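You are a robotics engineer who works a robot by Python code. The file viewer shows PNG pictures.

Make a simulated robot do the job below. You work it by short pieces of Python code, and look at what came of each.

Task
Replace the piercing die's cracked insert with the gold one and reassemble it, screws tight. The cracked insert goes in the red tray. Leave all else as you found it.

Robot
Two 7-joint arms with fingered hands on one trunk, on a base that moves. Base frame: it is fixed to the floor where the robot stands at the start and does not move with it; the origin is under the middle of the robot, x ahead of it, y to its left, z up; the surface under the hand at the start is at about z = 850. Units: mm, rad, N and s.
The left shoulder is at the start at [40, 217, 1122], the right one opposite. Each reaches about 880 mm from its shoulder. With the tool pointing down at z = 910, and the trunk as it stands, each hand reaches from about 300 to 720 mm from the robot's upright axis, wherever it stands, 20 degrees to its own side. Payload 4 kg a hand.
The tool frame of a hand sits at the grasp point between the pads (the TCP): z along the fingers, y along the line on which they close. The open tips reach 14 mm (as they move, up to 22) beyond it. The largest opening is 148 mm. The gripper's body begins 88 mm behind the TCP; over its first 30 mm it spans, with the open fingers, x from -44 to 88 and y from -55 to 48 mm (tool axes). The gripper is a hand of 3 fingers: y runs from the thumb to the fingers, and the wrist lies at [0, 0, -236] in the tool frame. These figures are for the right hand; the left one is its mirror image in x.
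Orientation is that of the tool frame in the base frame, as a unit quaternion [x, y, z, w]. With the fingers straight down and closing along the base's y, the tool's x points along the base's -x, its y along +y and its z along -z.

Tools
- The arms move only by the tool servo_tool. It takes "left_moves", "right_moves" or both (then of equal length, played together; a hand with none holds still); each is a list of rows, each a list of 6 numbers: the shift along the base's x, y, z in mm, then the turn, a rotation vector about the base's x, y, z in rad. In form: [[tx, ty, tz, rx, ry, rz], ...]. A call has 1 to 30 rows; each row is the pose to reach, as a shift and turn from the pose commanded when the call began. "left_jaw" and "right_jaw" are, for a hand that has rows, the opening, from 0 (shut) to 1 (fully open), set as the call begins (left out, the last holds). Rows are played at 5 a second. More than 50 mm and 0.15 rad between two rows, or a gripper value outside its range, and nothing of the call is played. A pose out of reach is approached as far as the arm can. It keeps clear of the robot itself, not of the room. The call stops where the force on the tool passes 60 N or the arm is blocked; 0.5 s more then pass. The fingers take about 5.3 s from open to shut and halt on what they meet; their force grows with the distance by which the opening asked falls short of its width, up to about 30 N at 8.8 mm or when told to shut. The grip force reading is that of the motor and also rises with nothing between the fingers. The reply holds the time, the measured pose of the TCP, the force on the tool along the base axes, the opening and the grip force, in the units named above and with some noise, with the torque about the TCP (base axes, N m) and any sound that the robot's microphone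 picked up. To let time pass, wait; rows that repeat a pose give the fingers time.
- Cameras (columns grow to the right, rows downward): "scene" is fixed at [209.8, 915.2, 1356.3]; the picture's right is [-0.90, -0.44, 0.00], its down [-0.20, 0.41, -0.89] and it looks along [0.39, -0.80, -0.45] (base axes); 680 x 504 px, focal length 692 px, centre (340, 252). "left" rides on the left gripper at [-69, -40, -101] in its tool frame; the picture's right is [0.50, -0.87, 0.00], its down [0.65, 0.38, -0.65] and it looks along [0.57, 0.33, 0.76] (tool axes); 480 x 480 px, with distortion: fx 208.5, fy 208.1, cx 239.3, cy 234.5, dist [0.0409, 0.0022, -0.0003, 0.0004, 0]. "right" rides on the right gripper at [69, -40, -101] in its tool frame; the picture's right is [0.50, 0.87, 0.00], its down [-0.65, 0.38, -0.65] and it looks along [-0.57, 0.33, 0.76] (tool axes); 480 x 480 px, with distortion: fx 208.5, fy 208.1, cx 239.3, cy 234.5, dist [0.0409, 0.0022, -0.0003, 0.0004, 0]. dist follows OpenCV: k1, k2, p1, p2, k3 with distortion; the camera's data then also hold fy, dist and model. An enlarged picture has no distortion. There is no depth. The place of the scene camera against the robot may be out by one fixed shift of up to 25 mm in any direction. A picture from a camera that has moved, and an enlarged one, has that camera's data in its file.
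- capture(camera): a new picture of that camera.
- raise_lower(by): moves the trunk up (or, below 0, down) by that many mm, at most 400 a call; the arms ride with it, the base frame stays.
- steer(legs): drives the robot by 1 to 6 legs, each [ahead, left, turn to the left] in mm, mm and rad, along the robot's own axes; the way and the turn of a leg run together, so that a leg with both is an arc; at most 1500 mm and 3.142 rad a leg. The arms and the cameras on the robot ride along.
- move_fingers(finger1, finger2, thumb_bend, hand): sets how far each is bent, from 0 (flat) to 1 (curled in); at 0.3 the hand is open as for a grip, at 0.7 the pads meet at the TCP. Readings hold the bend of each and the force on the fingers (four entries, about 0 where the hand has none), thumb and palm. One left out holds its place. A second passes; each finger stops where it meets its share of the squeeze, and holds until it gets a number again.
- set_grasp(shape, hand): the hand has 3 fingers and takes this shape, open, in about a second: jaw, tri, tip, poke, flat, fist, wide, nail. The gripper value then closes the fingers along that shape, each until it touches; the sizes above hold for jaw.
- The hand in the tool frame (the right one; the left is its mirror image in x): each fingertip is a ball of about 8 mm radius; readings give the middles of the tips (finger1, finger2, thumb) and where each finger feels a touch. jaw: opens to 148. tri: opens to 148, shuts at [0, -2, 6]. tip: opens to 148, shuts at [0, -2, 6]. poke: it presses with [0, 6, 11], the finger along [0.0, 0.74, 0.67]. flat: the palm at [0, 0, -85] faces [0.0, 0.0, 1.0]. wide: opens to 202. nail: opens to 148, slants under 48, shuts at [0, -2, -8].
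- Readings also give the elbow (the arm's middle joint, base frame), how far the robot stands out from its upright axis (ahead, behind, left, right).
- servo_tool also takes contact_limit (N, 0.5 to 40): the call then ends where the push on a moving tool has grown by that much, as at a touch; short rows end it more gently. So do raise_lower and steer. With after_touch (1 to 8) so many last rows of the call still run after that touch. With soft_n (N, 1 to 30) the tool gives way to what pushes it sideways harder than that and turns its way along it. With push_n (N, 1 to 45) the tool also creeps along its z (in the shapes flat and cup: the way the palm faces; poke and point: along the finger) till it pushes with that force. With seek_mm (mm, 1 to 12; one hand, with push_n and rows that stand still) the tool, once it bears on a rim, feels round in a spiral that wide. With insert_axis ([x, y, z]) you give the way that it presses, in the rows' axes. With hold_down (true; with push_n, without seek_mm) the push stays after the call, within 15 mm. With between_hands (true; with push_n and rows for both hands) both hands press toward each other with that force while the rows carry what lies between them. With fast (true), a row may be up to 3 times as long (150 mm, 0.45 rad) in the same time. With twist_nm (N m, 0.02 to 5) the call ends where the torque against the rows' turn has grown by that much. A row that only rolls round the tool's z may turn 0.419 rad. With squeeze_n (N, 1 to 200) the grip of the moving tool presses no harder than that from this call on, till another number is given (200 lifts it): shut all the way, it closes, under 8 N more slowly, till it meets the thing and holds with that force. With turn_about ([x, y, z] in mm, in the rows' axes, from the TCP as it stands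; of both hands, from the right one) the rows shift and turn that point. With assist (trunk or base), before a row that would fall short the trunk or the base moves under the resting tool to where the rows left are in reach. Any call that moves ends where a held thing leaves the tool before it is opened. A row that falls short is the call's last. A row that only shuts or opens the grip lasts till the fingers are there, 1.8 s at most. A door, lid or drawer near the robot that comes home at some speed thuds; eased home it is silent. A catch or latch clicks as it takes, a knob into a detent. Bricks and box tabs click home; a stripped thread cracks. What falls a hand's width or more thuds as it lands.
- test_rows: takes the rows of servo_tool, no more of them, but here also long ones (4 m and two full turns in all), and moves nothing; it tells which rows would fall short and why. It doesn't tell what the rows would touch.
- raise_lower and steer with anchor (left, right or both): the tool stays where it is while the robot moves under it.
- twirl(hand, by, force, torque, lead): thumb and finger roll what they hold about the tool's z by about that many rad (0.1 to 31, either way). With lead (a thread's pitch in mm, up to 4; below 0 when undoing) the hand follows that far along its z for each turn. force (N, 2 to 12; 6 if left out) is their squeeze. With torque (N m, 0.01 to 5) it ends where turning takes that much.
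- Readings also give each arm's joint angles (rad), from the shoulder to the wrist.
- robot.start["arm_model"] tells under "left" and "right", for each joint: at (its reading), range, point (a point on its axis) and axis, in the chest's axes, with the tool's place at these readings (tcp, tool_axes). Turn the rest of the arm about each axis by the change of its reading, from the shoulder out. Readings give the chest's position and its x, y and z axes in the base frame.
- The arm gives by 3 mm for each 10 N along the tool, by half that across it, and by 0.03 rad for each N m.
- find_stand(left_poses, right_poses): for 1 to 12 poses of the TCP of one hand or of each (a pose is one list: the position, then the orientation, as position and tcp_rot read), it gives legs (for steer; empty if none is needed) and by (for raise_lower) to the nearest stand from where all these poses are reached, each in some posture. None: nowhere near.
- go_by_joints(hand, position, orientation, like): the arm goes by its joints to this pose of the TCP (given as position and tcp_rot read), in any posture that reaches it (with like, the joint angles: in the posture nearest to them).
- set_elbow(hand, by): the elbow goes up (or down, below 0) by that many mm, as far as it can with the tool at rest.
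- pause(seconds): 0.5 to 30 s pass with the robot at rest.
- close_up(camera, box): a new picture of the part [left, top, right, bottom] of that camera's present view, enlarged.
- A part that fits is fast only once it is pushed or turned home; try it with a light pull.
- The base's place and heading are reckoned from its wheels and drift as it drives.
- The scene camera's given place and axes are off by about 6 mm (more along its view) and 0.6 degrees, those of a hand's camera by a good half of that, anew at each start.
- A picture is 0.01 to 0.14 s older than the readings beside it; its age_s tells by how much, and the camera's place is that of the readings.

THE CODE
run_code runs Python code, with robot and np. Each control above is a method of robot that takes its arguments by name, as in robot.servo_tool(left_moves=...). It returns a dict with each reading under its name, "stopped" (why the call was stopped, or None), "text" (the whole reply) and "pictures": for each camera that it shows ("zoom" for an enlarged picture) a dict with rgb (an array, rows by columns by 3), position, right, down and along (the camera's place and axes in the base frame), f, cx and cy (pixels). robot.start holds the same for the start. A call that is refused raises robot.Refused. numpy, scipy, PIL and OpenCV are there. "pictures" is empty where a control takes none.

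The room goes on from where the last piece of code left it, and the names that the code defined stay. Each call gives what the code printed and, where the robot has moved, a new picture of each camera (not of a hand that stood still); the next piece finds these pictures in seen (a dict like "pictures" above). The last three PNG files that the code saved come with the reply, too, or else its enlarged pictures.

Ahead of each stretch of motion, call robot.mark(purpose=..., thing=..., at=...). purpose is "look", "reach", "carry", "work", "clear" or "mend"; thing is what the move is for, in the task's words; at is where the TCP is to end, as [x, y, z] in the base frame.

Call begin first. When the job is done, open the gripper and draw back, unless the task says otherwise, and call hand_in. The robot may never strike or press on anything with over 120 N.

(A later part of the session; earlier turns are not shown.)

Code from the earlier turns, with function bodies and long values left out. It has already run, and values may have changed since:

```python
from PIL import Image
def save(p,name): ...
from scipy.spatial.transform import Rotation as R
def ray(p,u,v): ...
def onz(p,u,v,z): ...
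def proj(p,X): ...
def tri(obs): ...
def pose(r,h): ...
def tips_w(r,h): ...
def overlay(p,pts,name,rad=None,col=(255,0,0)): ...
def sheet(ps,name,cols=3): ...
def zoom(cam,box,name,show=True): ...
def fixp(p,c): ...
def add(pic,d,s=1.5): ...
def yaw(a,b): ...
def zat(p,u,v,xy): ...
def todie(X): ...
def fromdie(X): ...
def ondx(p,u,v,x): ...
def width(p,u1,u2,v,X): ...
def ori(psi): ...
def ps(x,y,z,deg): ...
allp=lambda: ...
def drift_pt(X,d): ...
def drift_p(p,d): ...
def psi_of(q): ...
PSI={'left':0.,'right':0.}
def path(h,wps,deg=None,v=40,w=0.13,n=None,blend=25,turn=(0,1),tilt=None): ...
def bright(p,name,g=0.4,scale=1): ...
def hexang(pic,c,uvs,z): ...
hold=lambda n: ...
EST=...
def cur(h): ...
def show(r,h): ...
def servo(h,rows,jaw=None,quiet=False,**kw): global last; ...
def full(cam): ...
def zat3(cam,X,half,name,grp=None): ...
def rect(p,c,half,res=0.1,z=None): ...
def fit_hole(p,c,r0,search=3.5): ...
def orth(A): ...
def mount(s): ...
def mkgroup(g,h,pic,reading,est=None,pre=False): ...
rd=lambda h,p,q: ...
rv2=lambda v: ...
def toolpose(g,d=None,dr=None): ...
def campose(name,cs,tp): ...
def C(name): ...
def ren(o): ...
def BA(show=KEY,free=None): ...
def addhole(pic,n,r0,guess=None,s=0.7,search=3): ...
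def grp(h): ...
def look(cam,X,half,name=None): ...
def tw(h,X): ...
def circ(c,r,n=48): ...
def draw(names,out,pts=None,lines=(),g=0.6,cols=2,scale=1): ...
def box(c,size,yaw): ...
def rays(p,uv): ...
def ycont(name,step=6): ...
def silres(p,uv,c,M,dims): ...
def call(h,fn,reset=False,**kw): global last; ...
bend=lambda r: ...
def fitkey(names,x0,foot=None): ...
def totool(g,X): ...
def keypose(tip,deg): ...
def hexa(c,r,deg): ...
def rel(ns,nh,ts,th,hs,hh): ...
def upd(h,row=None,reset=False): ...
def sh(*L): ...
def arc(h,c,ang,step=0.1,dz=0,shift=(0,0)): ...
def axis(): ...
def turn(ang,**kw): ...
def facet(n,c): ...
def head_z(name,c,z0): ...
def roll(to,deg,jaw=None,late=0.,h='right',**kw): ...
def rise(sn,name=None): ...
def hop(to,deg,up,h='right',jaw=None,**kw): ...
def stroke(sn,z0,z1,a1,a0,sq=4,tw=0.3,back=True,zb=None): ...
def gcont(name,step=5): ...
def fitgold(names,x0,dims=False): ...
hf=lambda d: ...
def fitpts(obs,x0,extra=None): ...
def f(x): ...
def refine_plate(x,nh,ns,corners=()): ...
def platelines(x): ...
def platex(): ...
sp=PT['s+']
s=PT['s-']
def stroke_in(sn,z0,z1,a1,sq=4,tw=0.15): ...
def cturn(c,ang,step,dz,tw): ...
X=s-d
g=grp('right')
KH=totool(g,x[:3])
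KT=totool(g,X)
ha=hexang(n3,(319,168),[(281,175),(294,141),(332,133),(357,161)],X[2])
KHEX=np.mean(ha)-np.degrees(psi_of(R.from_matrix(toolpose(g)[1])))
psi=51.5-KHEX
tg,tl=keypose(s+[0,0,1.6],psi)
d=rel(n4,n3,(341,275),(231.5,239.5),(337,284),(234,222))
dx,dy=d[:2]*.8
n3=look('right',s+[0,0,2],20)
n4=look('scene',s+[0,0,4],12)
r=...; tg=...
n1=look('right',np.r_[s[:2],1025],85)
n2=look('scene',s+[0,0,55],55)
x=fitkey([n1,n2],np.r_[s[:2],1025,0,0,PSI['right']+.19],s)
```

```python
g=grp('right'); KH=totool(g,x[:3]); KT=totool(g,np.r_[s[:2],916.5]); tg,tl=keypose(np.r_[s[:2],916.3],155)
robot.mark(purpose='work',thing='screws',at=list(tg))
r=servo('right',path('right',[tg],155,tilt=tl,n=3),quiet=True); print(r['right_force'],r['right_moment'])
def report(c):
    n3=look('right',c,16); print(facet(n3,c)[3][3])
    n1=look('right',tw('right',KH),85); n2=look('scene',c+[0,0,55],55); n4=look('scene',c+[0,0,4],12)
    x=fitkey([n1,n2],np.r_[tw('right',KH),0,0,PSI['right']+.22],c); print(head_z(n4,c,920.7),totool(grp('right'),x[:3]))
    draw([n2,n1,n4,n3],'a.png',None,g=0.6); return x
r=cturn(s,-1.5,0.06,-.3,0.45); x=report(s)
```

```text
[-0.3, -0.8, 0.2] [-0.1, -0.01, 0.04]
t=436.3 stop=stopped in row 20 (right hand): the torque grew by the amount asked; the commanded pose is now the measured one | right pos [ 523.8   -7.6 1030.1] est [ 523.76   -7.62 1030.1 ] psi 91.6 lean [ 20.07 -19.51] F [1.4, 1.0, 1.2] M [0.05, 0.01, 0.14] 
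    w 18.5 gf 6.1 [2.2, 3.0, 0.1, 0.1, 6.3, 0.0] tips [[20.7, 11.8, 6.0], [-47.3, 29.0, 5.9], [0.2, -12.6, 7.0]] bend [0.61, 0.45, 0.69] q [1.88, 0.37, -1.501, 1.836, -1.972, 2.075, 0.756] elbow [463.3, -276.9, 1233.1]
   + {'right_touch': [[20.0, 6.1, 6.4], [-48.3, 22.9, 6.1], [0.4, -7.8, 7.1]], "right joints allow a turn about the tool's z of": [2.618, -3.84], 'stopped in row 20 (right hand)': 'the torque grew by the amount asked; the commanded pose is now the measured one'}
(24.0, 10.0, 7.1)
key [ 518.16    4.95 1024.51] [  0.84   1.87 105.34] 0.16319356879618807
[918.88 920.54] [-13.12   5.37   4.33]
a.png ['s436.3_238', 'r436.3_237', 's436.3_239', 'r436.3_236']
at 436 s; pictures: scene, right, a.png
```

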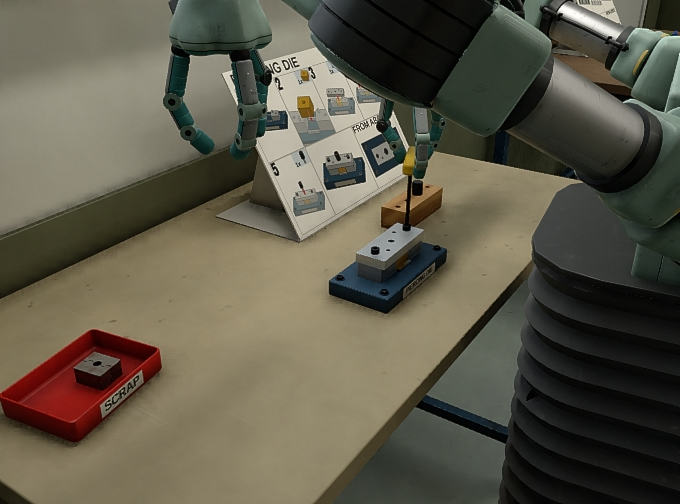

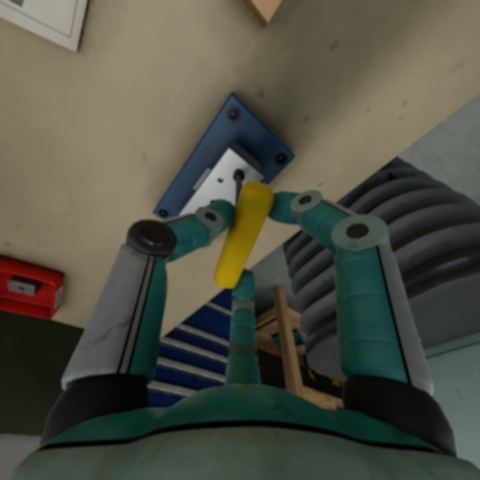

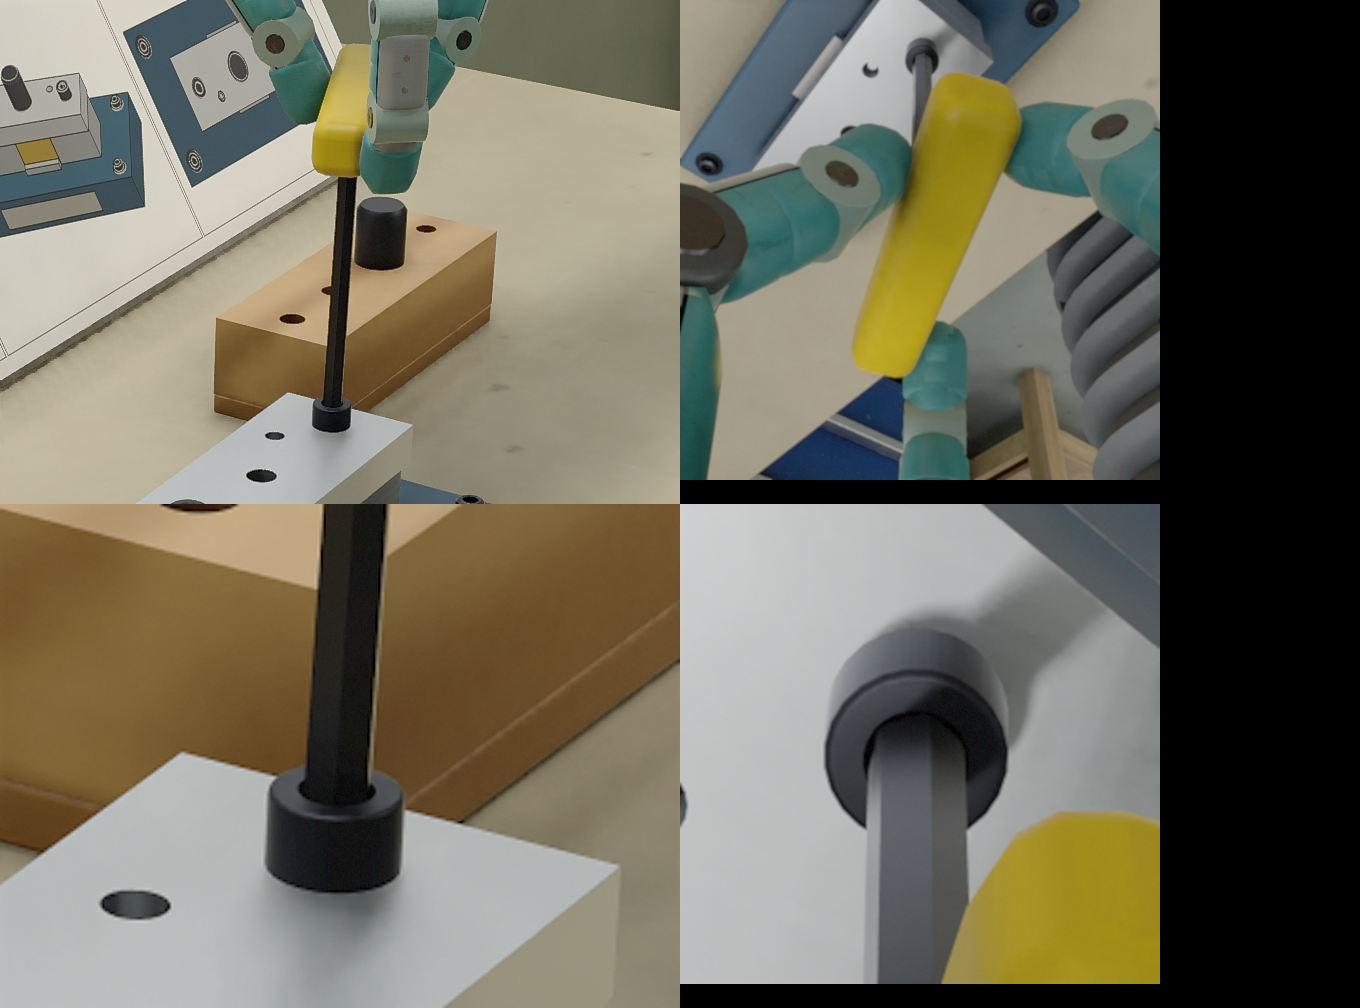

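```python
print('s- at the start',head_z('s38.4_65',s,920.7))
r=call('right','move_fingers',hand='right',finger1=bend(22.5),finger2=bend(52.5),thumb_bend=0.698)
m0=r['right_moment'][2]
r=cturn(s,-0.55,0.03,-.1,max(.1,0.65-m0)); x=report(s)
```

```text
s- at the start [919.64 920.7 ]
t=437.3 stop=None | right pos [ 526.    -9.9 1028.4] est [ 525.55   -9.44 1028.74] psi 91.8 lean [ 23.01 -25.09] F [1.48, 0.48, 0.96] M [-0.19, -0.08, 0.43] 
    w 16.0 gf 19.8 [9.0, 9.2, 0.0, 0.1, 21.5, 0.0] tips [[18.9, 15.1, 6.4], [-47.2, 30.8, 4.0], [0.2, -11.0, 6.5]] bend [0.61, 0.44, 0.69] q [1.881, 0.368, -1.506, 1.834, -1.976, 2.073, 0.749] elbow [462.8, -277.5, 1229.7]
   + {'right_touch': [[18.2, 9.2, 5.3], [-48.6, 23.1, 4.3], [1.4, -5.0, 5.9]]}
t=440.1 stop=stopped in row 8 (right hand): the torque grew by the amount asked; the commanded pose is now the measured one | right pos [ 523.4   -8.7 1027.8] est [ 523.34   -8.71 1027.81] psi 82.6 lean [ 27.9  -28.72] F [5.3, 0.5, -0.5] M [-0.1, -0.02, 0.42] 
    w 16.1 gf 19.7 [8.4, 9.0, 0.1, 0.1, 21.8, 0.0] tips [[19.6, 14.9, 5.4], [-46.1, 31.3, 4.7], [0.2, -11.0, 6.5]] bend [0.61, 0.45, 0.69] q [1.874, 0.367, -1.494, 1.843, -1.993, 2.093, 0.911] elbow [462.7, -280.2, 1229.6]
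   + {'right_touch': [[18.1, 9.7, 6.5], [-46.1, 26.3, 3.9], [1.3, -5.1, 6.1]], "right joints allow a turn about the tool's z of": [2.618, -3.84], 'stopped in row 8 (right hand)': 'the torque grew by the amount asked; the commanded pose is now the measured one'}
(24.0, 11.0, 0.6)
key [ 517.76    4.28 1025.12] [-0.06  2.02 97.7 ] 0.1594848035777252
[918.88 920.54] [-12.49   7.55   2.17]
a.png ['s440.1_242', 'r440.1_241', 's440.1_243', 'r440.1_240']
at 440 s; pictures: scene, right, a.png
```

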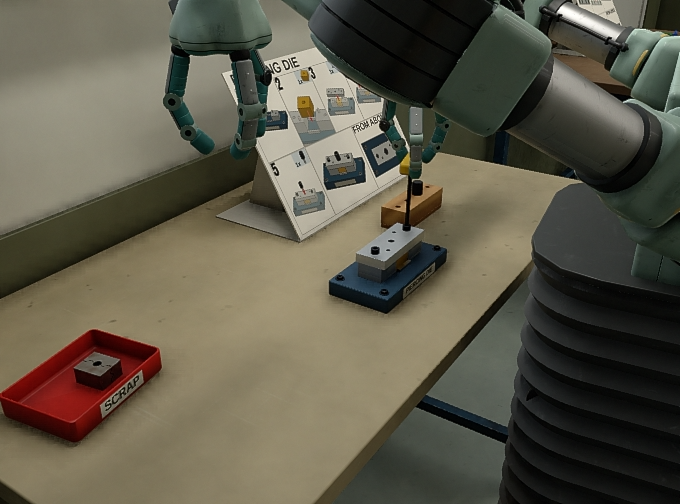

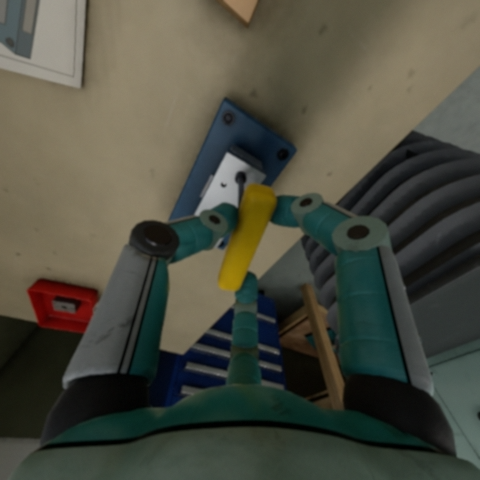

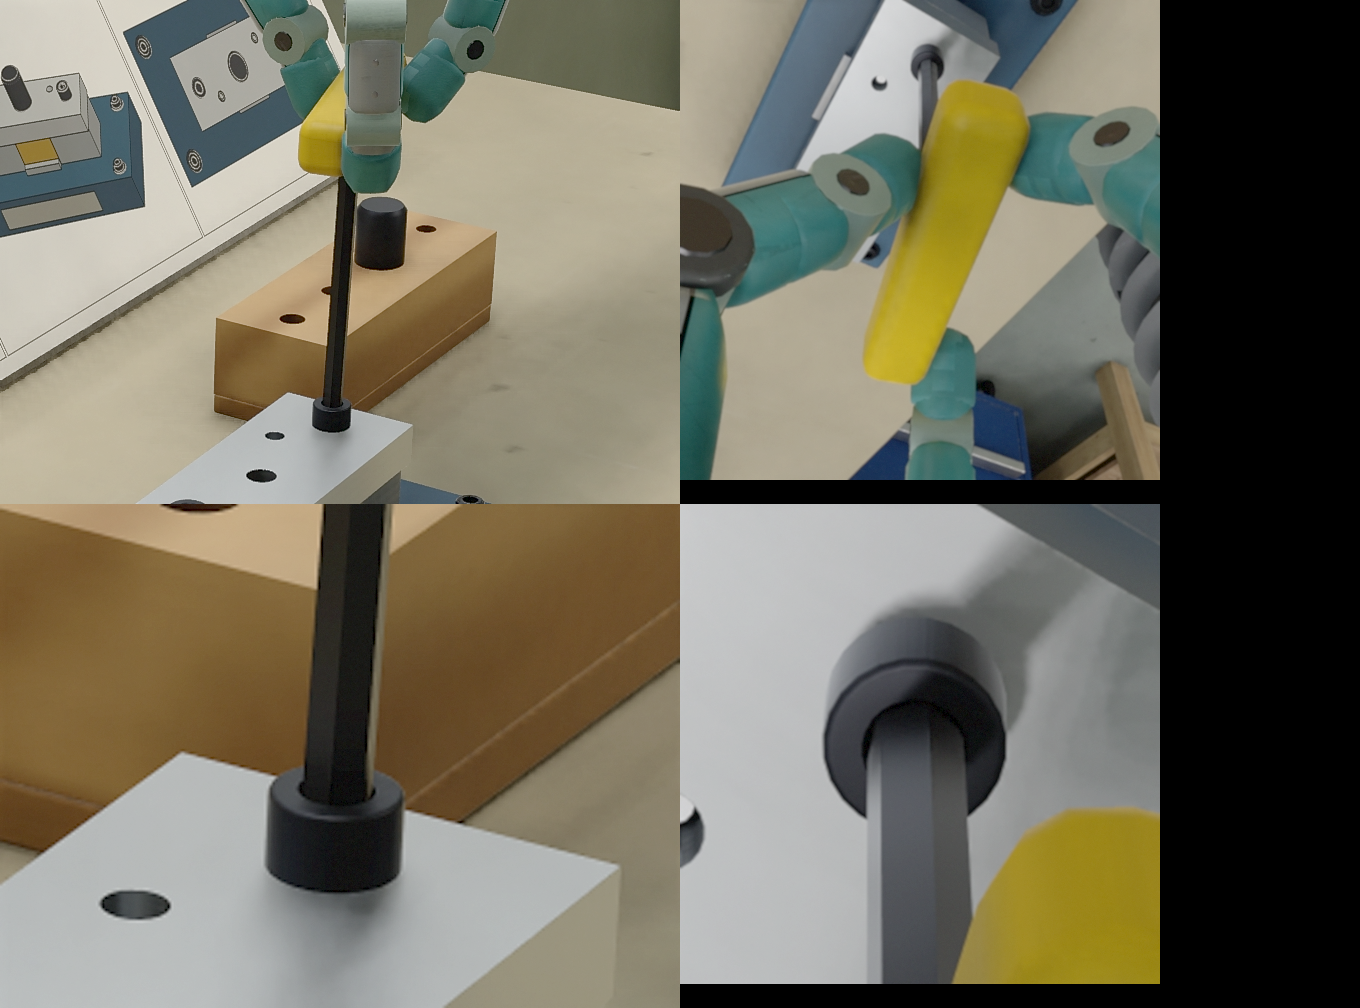

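```python
a=robot.capture(camera='scene')['pictures']['scene']['rgb']; b=robot.capture(camera='right')['pictures']['right']['rgb']
Image.fromarray(np.asarray(a).astype(np.uint8)).save('b.png'); Image.fromarray(np.asarray(b).astype(np.uint8)).save('c.png')
x=report(s)
```

```text
(24.0, 11.0, 0.6)
key [ 517.78    4.24 1025.18] [-0.04  1.78 97.71] 0.1513720181744409
[918.88 920.54] [-12.45   7.53   2.11]
a.png ['s440.1_246', 'r440.1_245', 's440.1_247', 'r440.1_244']
at 440 s; pictures: b.png, c.png, a.png
```

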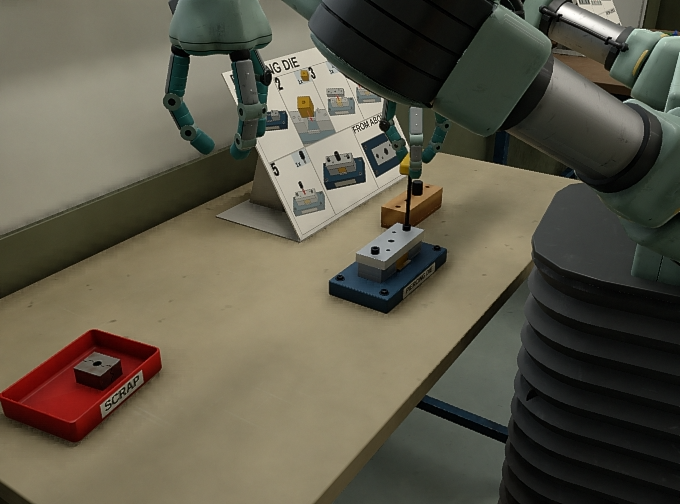

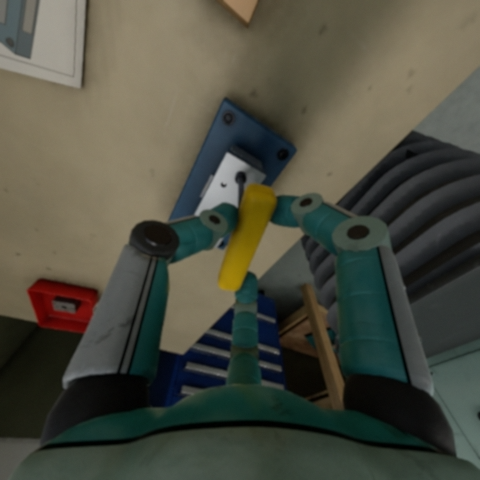

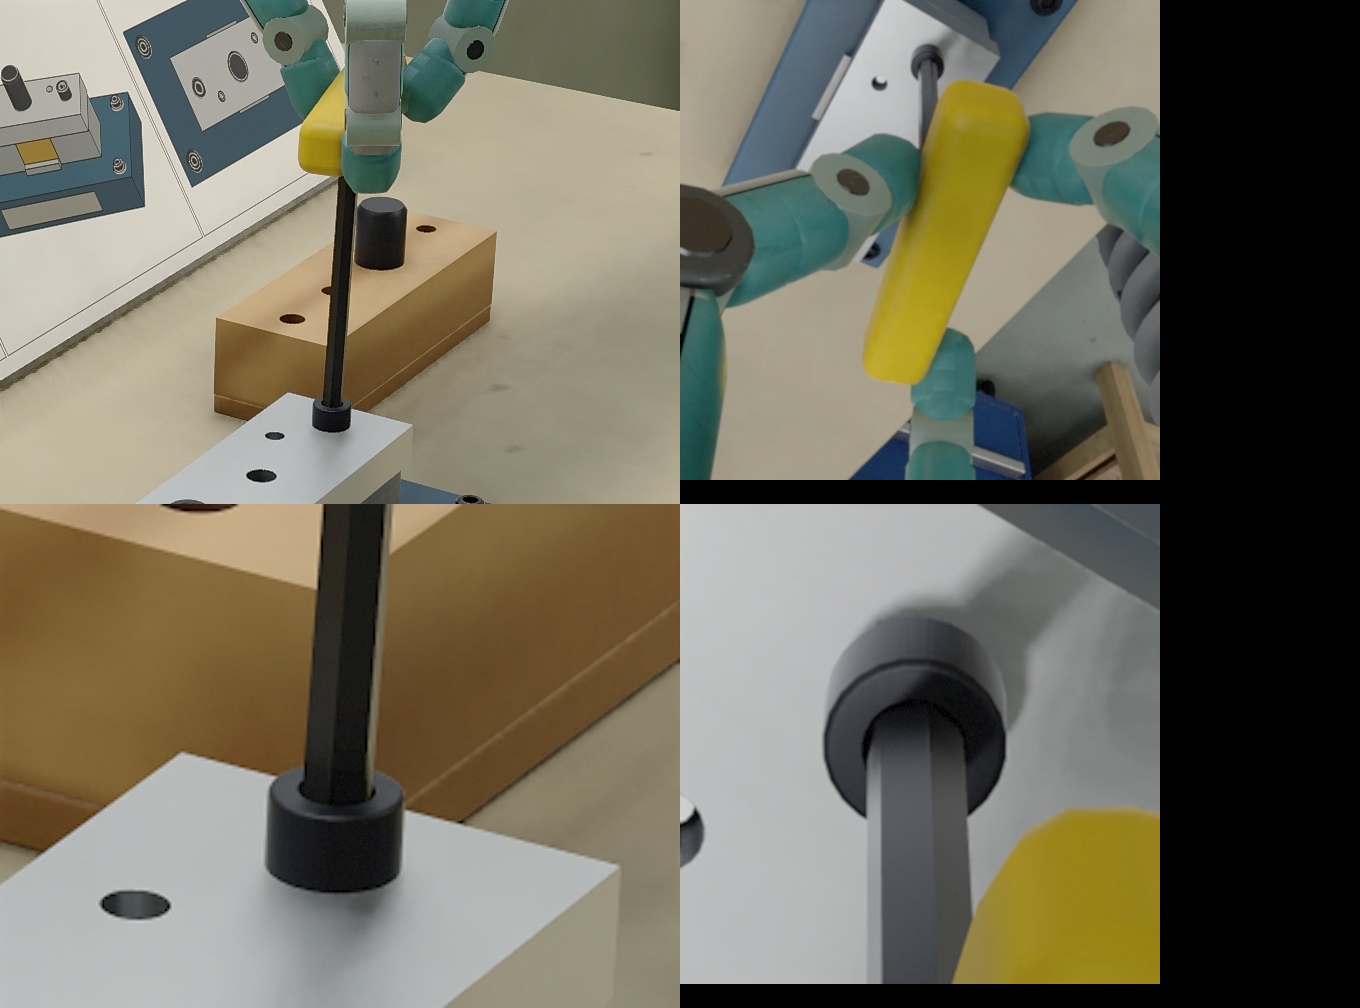

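```python
KH=np.array([-12.45,7.5,2.2])
robot.mark(purpose='work',thing='hex key in the right screw',at=[526.7,-8.5,1027.8])
r=turn(0.09,step=0.045,shift=(2.3,-0.3))
r=call('right','move_fingers',hand='right',finger1=bend(22.5),finger2=bend(52.5),thumb_bend=0.698)
x=report(s)
```

```text
t=441.8 stop=None | right pos [ 527.7  -10.8 1027.9] est [ 527.52  -10.33 1027.88] psi 87.6 lean [ 27.76 -26.04] F [-0.7, 0.7, 0.1] M [-0.1, 0.05, 0.21] 
    w 16.5 gf 16.9 [10.0, 7.3, 0.1, 0.0, 17.0, 0.0] tips [[18.8, 16.0, 6.8], [-47.8, 29.6, 3.7], [-0.3, -9.3, 5.1]] bend [0.61, 0.44, 0.69] q [1.88, 0.37, -1.506, 1.834, -1.983, 2.077, 0.819] elbow [464.2, -276.2, 1232.2]
   + {'right_touch': [[17.3, 10.4, 5.9], [-49.0, 23.6, 4.2], [0.3, -3.8, 5.2]], "right joints allow a turn about the tool's z of": [2.618, -3.84]}
t=443.4 stop=None | right pos [ 526.8  -11.  1028.8] est [ 527.2   -10.63 1028.29] psi 87.7 lean [ 26.44 -21.73] F [-0.1, 0.31, -0.06] M [0.11, 0.03, 0.26] 
    w 16.6 gf 12.5 [6.6, 5.8, 0.1, 0.1, 12.5, 0.1] tips [[18.5, 16.8, 6.1], [-50.0, 30.0, 5.2], [0.0, -9.1, 5.8]] bend [0.62, 0.43, 0.69] q [1.881, 0.372, -1.504, 1.833, -1.981, 2.077, 0.815] elbow [464.9, -279.9, 1232.4]
   + {'right_touch': [[16.9, 11.4, 6.4], [-50.7, 23.3, 5.3], [1.8, -4.5, 6.0]]}
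(24.0, 10.0, 1.3)
key [ 519.21    3.91 1024.54] [ 0.09  2.32 98.8 ] 0.14916965067838905
[918.84 920.54] [-14.47   8.59   3.45]
a.png ['s443.4_250', 'r443.4_249', 's443.4_251', 'r443.4_248']
at 443 s; pictures: scene, right, a.png
```

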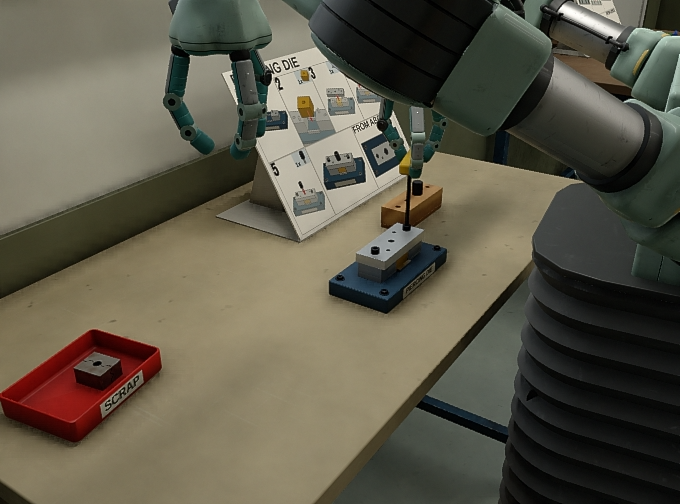

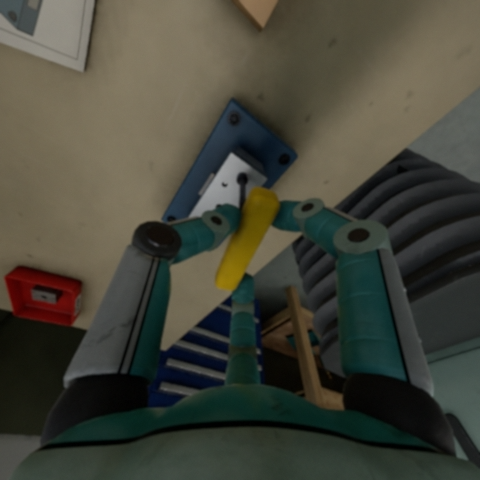

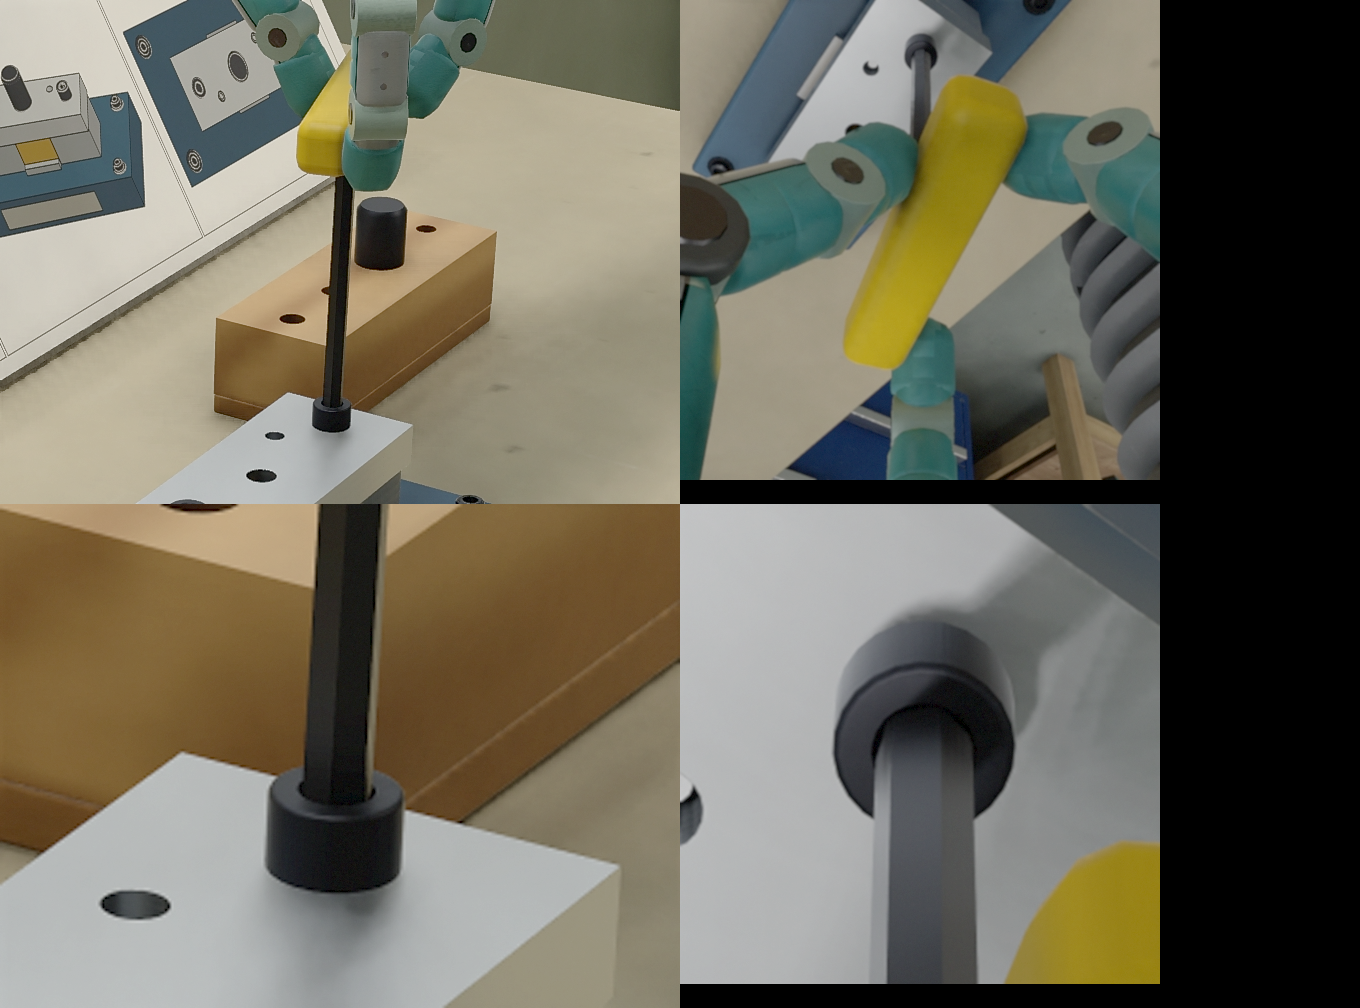

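```python
KH=np.array([-14.4,8.5,3.4])
r=turn(0.07,step=0.035,shift=(0.6,0))
r=call('right','move_fingers',hand='right',finger1=bend(22.5),finger2=bend(52.5),thumb_bend=0.698)
x=report(s)
```

```text
t=444.2 stop=None | right pos [ 528.9   -8.7 1029.7] est [ 528.84   -9.58 1028.78] psi 91.4 lean [ 27.1  -18.04] F [-0.7, -1.3, 1.9] M [-0.11, -0.01, 0.04] 
    w 18.1 gf 12.4 [8.5, 3.8, 0.0, 0.1, 12.4, 0.1] tips [[22.5, 9.4, 6.3], [-42.6, 25.6, 5.8], [-0.4, -14.0, 7.6]] bend [0.61, 0.47, 0.69] q [1.885, 0.37, -1.51, 1.824, -1.972, 2.065, 0.75] elbow [462.7, -277.8, 1235.2]
   + {'right_touch': [[21.4, 5.2, 6.3], [-44.9, 20.0, 6.9], [1.4, -9.8, 6.9]], "right joints allow a turn about the tool's z of": [2.793, -3.665]}
t=445.3 stop=None | right pos [ 528.8   -8.5 1029.6] est [ 528.83   -9.3  1028.99] psi 91.4 lean [ 25.7  -19.47] F [-0.16, -0.47, 0.9] M [0.04, 0.01, 0.01] 
    w 16.5 gf 11.3 [9.3, 2.4, 0.0, 0.0, 11.6, 0.0] tips [[19.1, 12.8, 6.5], [-46.0, 27.6, 6.2], [0.1, -12.5, 6.9]] bend [0.61, 0.45, 0.69] q [1.885, 0.37, -1.51, 1.824, -1.972, 2.065, 0.75] elbow [462.7, -277.8, 1235.2]
   + {'right_touch': [[18.3, 8.2, 6.9], [-46.4, 21.4, 6.7], [0.3, -7.8, 6.0]]}
(24.0, 10.0, 1.2)
key [ 523.39    4.7  1024.4 ] [ -0.32   4.54 102.5 ] 0.17179155283985814
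[918.9  920.54] [-14.41   5.23   4.21]
a.png ['s445.3_254', 'r445.3_253', 's445.3_255', 'r445.3_252']
at 445 s; pictures: scene, right, a.png
```

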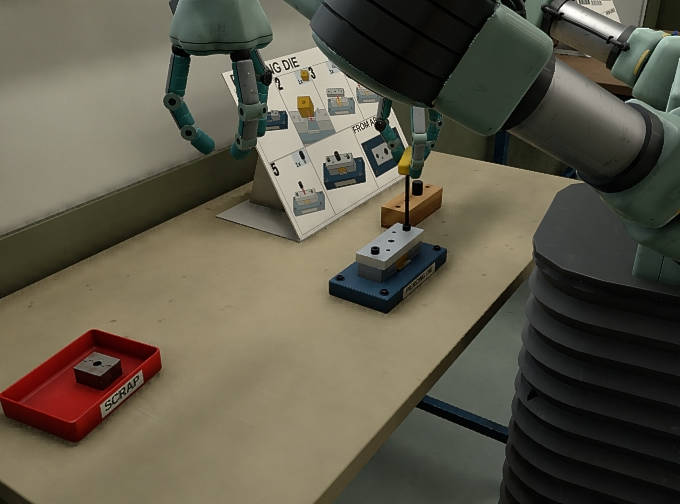

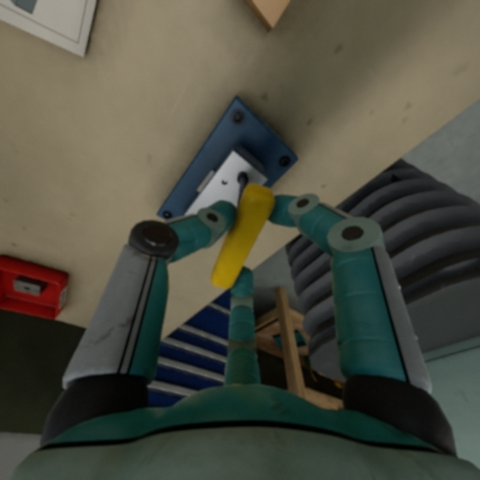

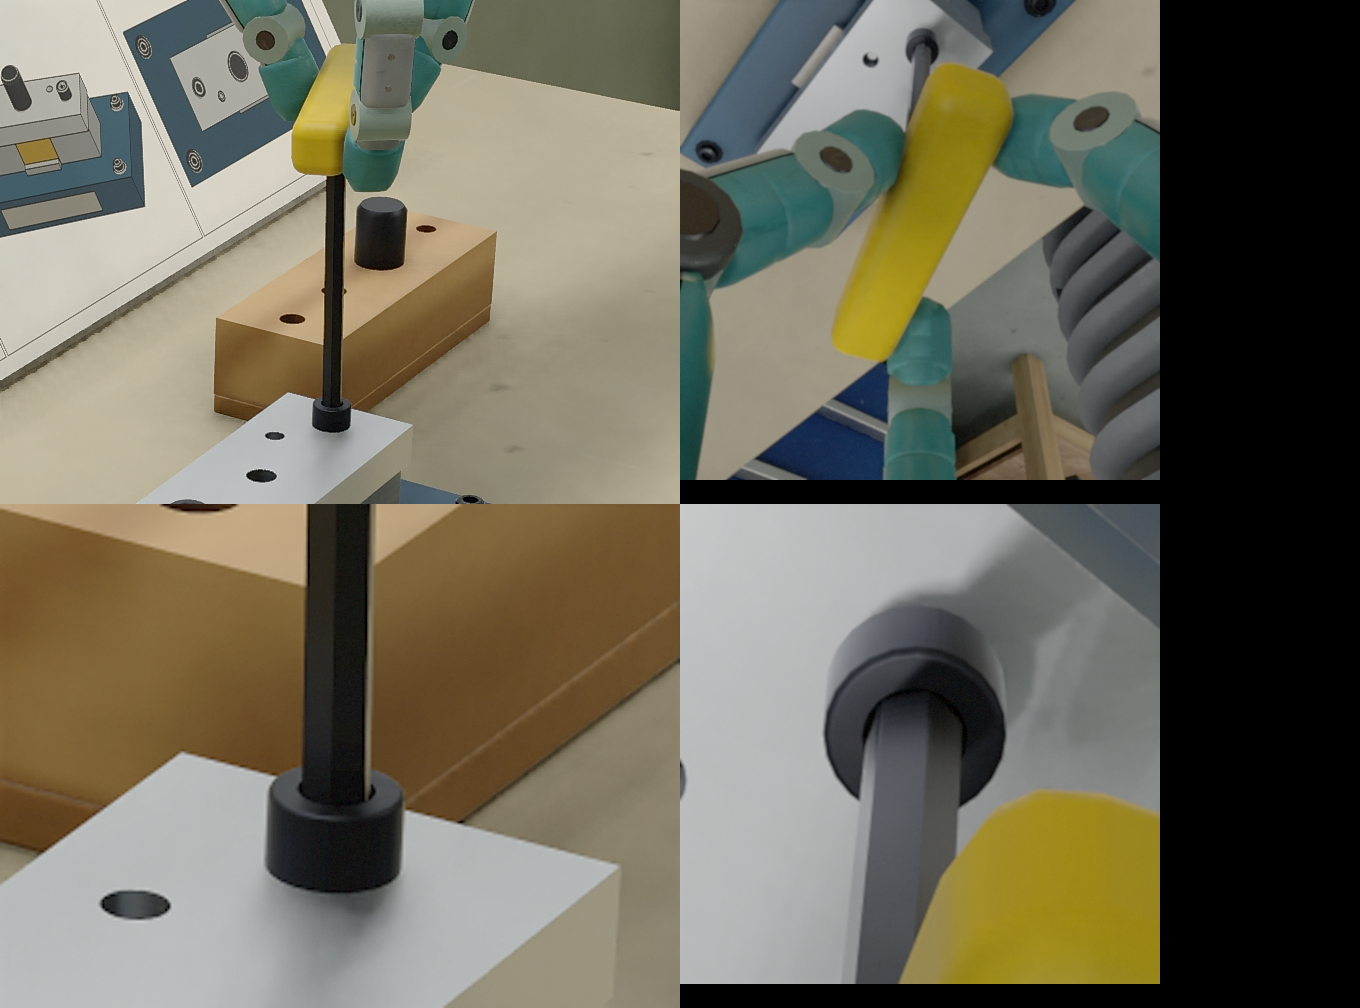

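```python
robot.mark(purpose='carry',thing='hex key',at=[528,-9.5,1041])
r=servo('right',sh([-0.5,-0.2,1.5],[-0.8,-0.3,4],[-0.8,-0.3,7],[-0.8,-0.3,10],[-0.8,-0.3,12]))
ns=look('scene',s+[0,0,4],12); nh=look('right',s+[0,0,4],16); n1=look('right',tw('right',KH),85); n2=look('scene',s+[0,0,60],55)
x=fitkey([n1,n2],np.r_[tw('right',KH),0,0,PSI['right']+.2],None); print(totool(grp('right'),x[:3]))
draw([ns,nh,n2,n1],'a.png',None,g=0.55)
```

```text
t=447.0 stop=None | right pos [ 529.   -10.6 1041.4] est [ 528.27   -9.85 1041.09] psi 91.4 lean [ 25.7  -19.47] F [-0.1, 0.1, 0.1] M [-0.02, 0.0, -0.02] 
    w 17.6 gf 11.8 [8.3, 3.0, 0.0, 0.0, 11.3, 0.0] tips [[20.0, 12.5, 6.2], [-44.2, 26.9, 7.3], [0.1, -12.5, 6.9]] bend [0.61, 0.46, 0.69] q [1.909, 0.367, -1.506, 1.808, -1.957, 2.082, 0.731] elbow [460.2, -275.8, 1240.6]
   + {'right_touch': [[20.0, 6.8, 6.5], [-45.8, 20.7, 6.7], [1.4, -7.3, 7.2]], "right joints allow a turn about the tool's z of": [2.793, -3.665]}
key [ 522.64    4.   1036.06] [ -0.43   4.42 103.21] 0.19194675700235386
[-13.77   5.35   4.49]
a.png ['s447.0_256', 'r447.0_257', 's447.0_259', 'r447.0_258']
at 447 s; pictures: scene, right, a.png
```

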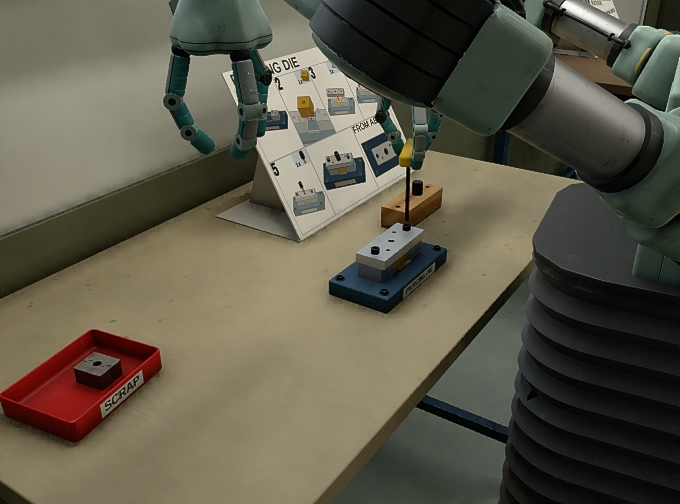

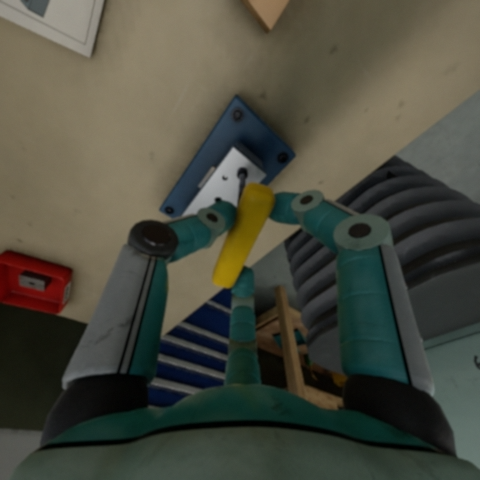

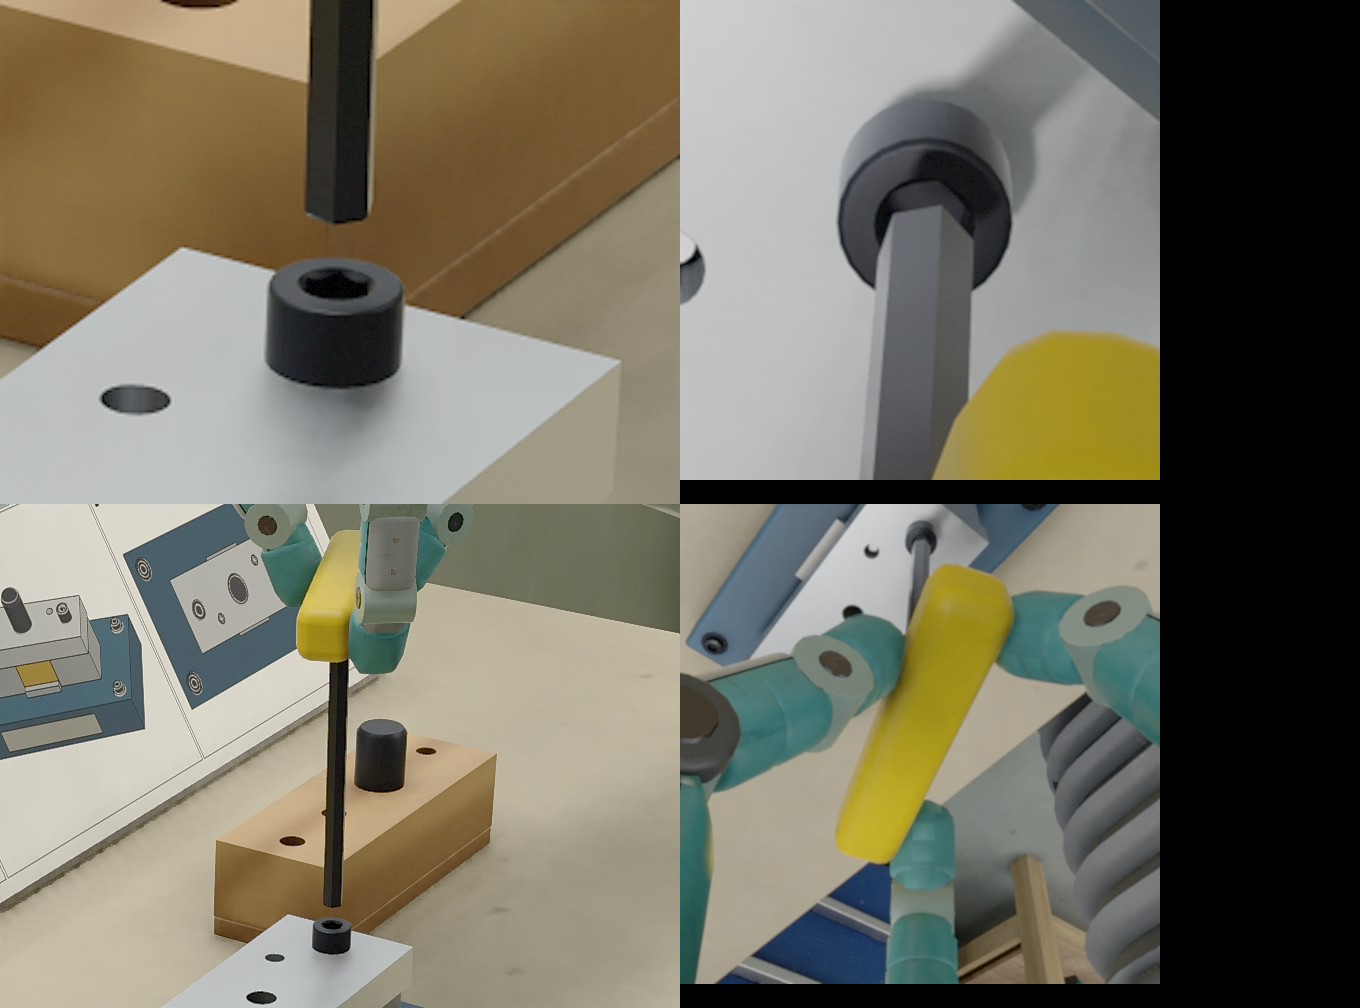

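```python
d=rel(ns,nh,(338,210),(245,246),(337,284),(245,222))
tip=s-d; KT=totool(grp('right'),tip); KH=np.array([-13.9,5.3,4.4]); print(tip,KT,np.linalg.norm(KT-KH))
print('key hex',hexang(nh,(245,246),[(211,213),(261,205),(293,237),(197,255)],tip[2]),'socket',hexang(nh,(245,222),[(257,181)],920.0))
n5=look('scene',sp+[0,0,4],12); n6=look('right',sp,16)
draw([n5,n6],'a.png',None,g=0.45,scale=1)
print(keypose(sp+[0,0,2.5],76.5))
```

```text
tip [521.01   2.51 927.74] [0.1, 0.1] hole [520.36   3.58 920.53] [0.1, 0.1] hole-tip [-0.66  1.07 -7.22]
[521.1    2.65 927.87] [-14.59   9.67 112.61] 108.29881105090419
key hex [46.5 41.8 43.1 43.1] socket [46.5]
a.png ['s447.0_260', 'r447.0_261']
(array([ 535.12,   82.36, 1036.19]), array([-0.02, -0.04, -0.  ]))
at 447 s; pictures: a.png
```

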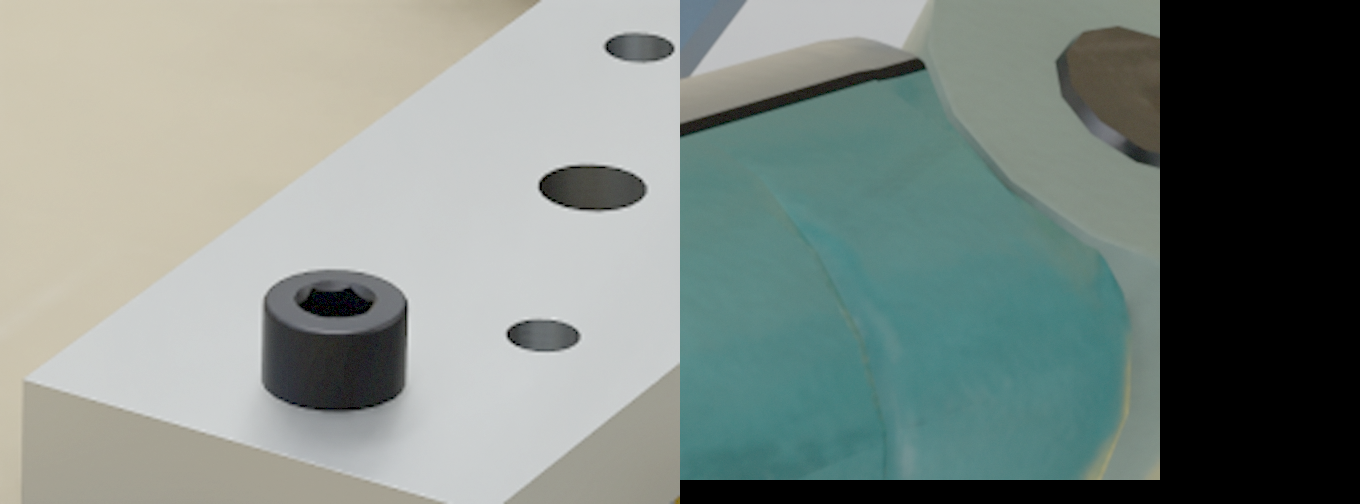

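```python
p,t=keypose(sp+[0,-1.0,2.5],76.6)
robot.mark(purpose='carry',thing='hex key to the left screw',at=list(map(float,p)))
rows=path('right',[p+[0,0,7],p],76.6,tilt=t,blend=6,n=10)
r=servo('right',rows)
ns=look('scene',sp+[0,0,4],12); nh=look('right',sp+[0,0,2],16)
draw([ns,nh],'a.png',None,g=0.5)
```

```text
t=449.7 stop=None | right pos [ 535.1   80.8 1036.3] est [ 535.12   81.   1036.26] psi 76.3 lean [ 38.86 -20.31] F [1.1, -0.6, -0.6] M [-0.02, 0.0, 0.02] 
    w 17.6 gf 11.2 [8.2, 2.9, 0.1, 0.0, 11.2, 0.0] tips [[20.0, 12.5, 6.2], [-44.2, 26.9, 7.3], [0.1, -12.5, 6.9]] bend [0.61, 0.46, 0.69] q [1.881, 0.126, -1.489, 1.616, -2.005, 2.08, 1.044] elbow [477.6, -189.9, 1239.0]
   + {'right_touch': [[20.3, 7.4, 5.3], [-46.4, 20.3, 6.8], [0.6, -7.3, 8.0]], "right joints allow a turn about the tool's z of": [2.443, -4.014]}
a.png ['s449.7_262', 'r449.7_263']
at 450 s; pictures: scene, right, a.png
```

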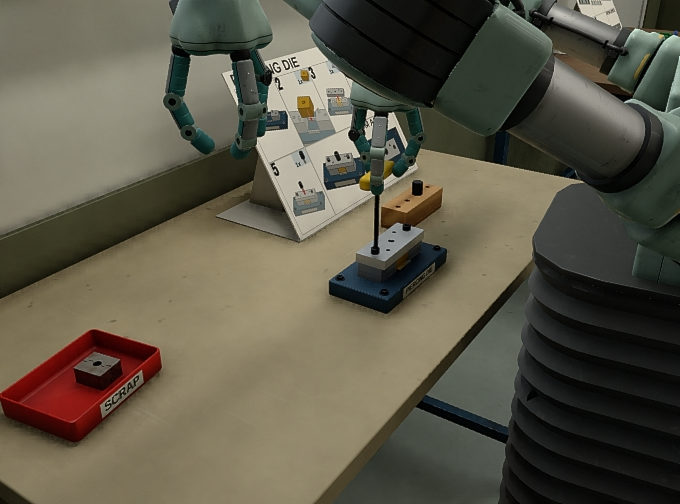

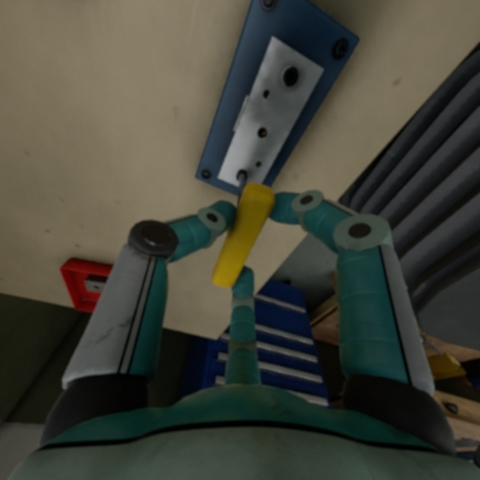

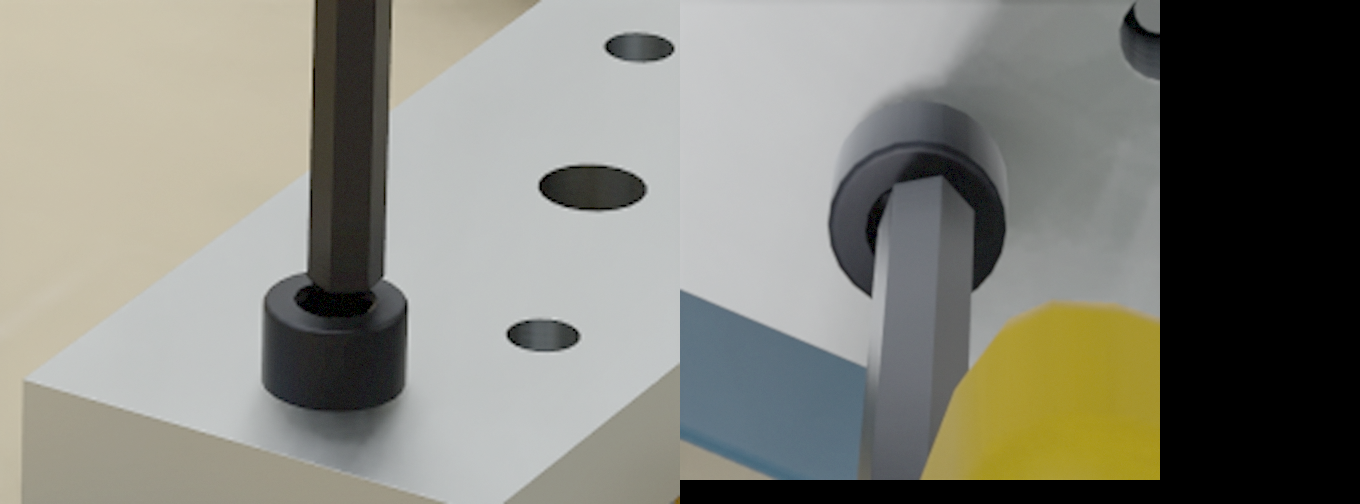

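```python
c_,d_,e_=fit_hole(C(nh),sp,6.45,1.2); uvh=proj(C(nh),c_)[0]; print(uvh,d_,e_)
d=rel(ns,nh,(345.5,276),(246,219),(336,299),(238,226))
```

```text
[236.69 226.52] 13.05 0.02
tip [533.22  95.47 922.32] [0.1, 0.1] hole [533.46  96.89 920.6 ] [0.0, 0.0] hole-tip [ 0.24  1.43 -1.72]
at 450 s; pictures: none, as the robot has not moved
```

```python
p=EST['right'][0]
robot.mark(purpose='work',thing='hex key into the left screw',at=list(map(float,p+[0.3,1.3,-7])))
r=servo('right',sh([0.25,1.0,-0.3],[0.3,1.3,-0.8],[0.3,1.3,-1.6],[0.3,1.3,-2.4],[0.3,1.3,-3.2],[0.3,1.3,-4.0]))
ns=look('scene',sp+[0,0,4],12); nh=look('right',sp+[0,0,2],16)
draw([ns,nh],'a.png',None,g=0.5)
```

```text
t=451.2 stop=None | right pos [ 535.4   82.9 1031.2] est [ 535.41   82.55 1031.83] psi 76.2 lean [ 37.25 -21.6 ] F [-0.4, -0.8, 0.1] M [0.0, 0.0, 0.01] 
    w 17.6 gf 11.4 [8.4, 3.0, 0.1, 0.0, 11.4, 0.1] tips [[20.0, 12.5, 6.2], [-44.2, 26.9, 7.3], [0.1, -12.5, 6.9]] bend [0.61, 0.46, 0.69] q [1.874, 0.12, -1.492, 1.614, -2.009, 2.077, 1.049] elbow [477.7, -190.7, 1234.2]
   + {'right_touch': [[20.4, 7.1, 6.4], [-45.6, 20.7, 7.0], [0.9, -6.4, 7.0]], "right joints allow a turn about the tool's z of": [2.443, -4.014]}
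a.png ['s451.2_264', 'r451.2_265']
at 451 s; pictures: scene, right, a.png
```

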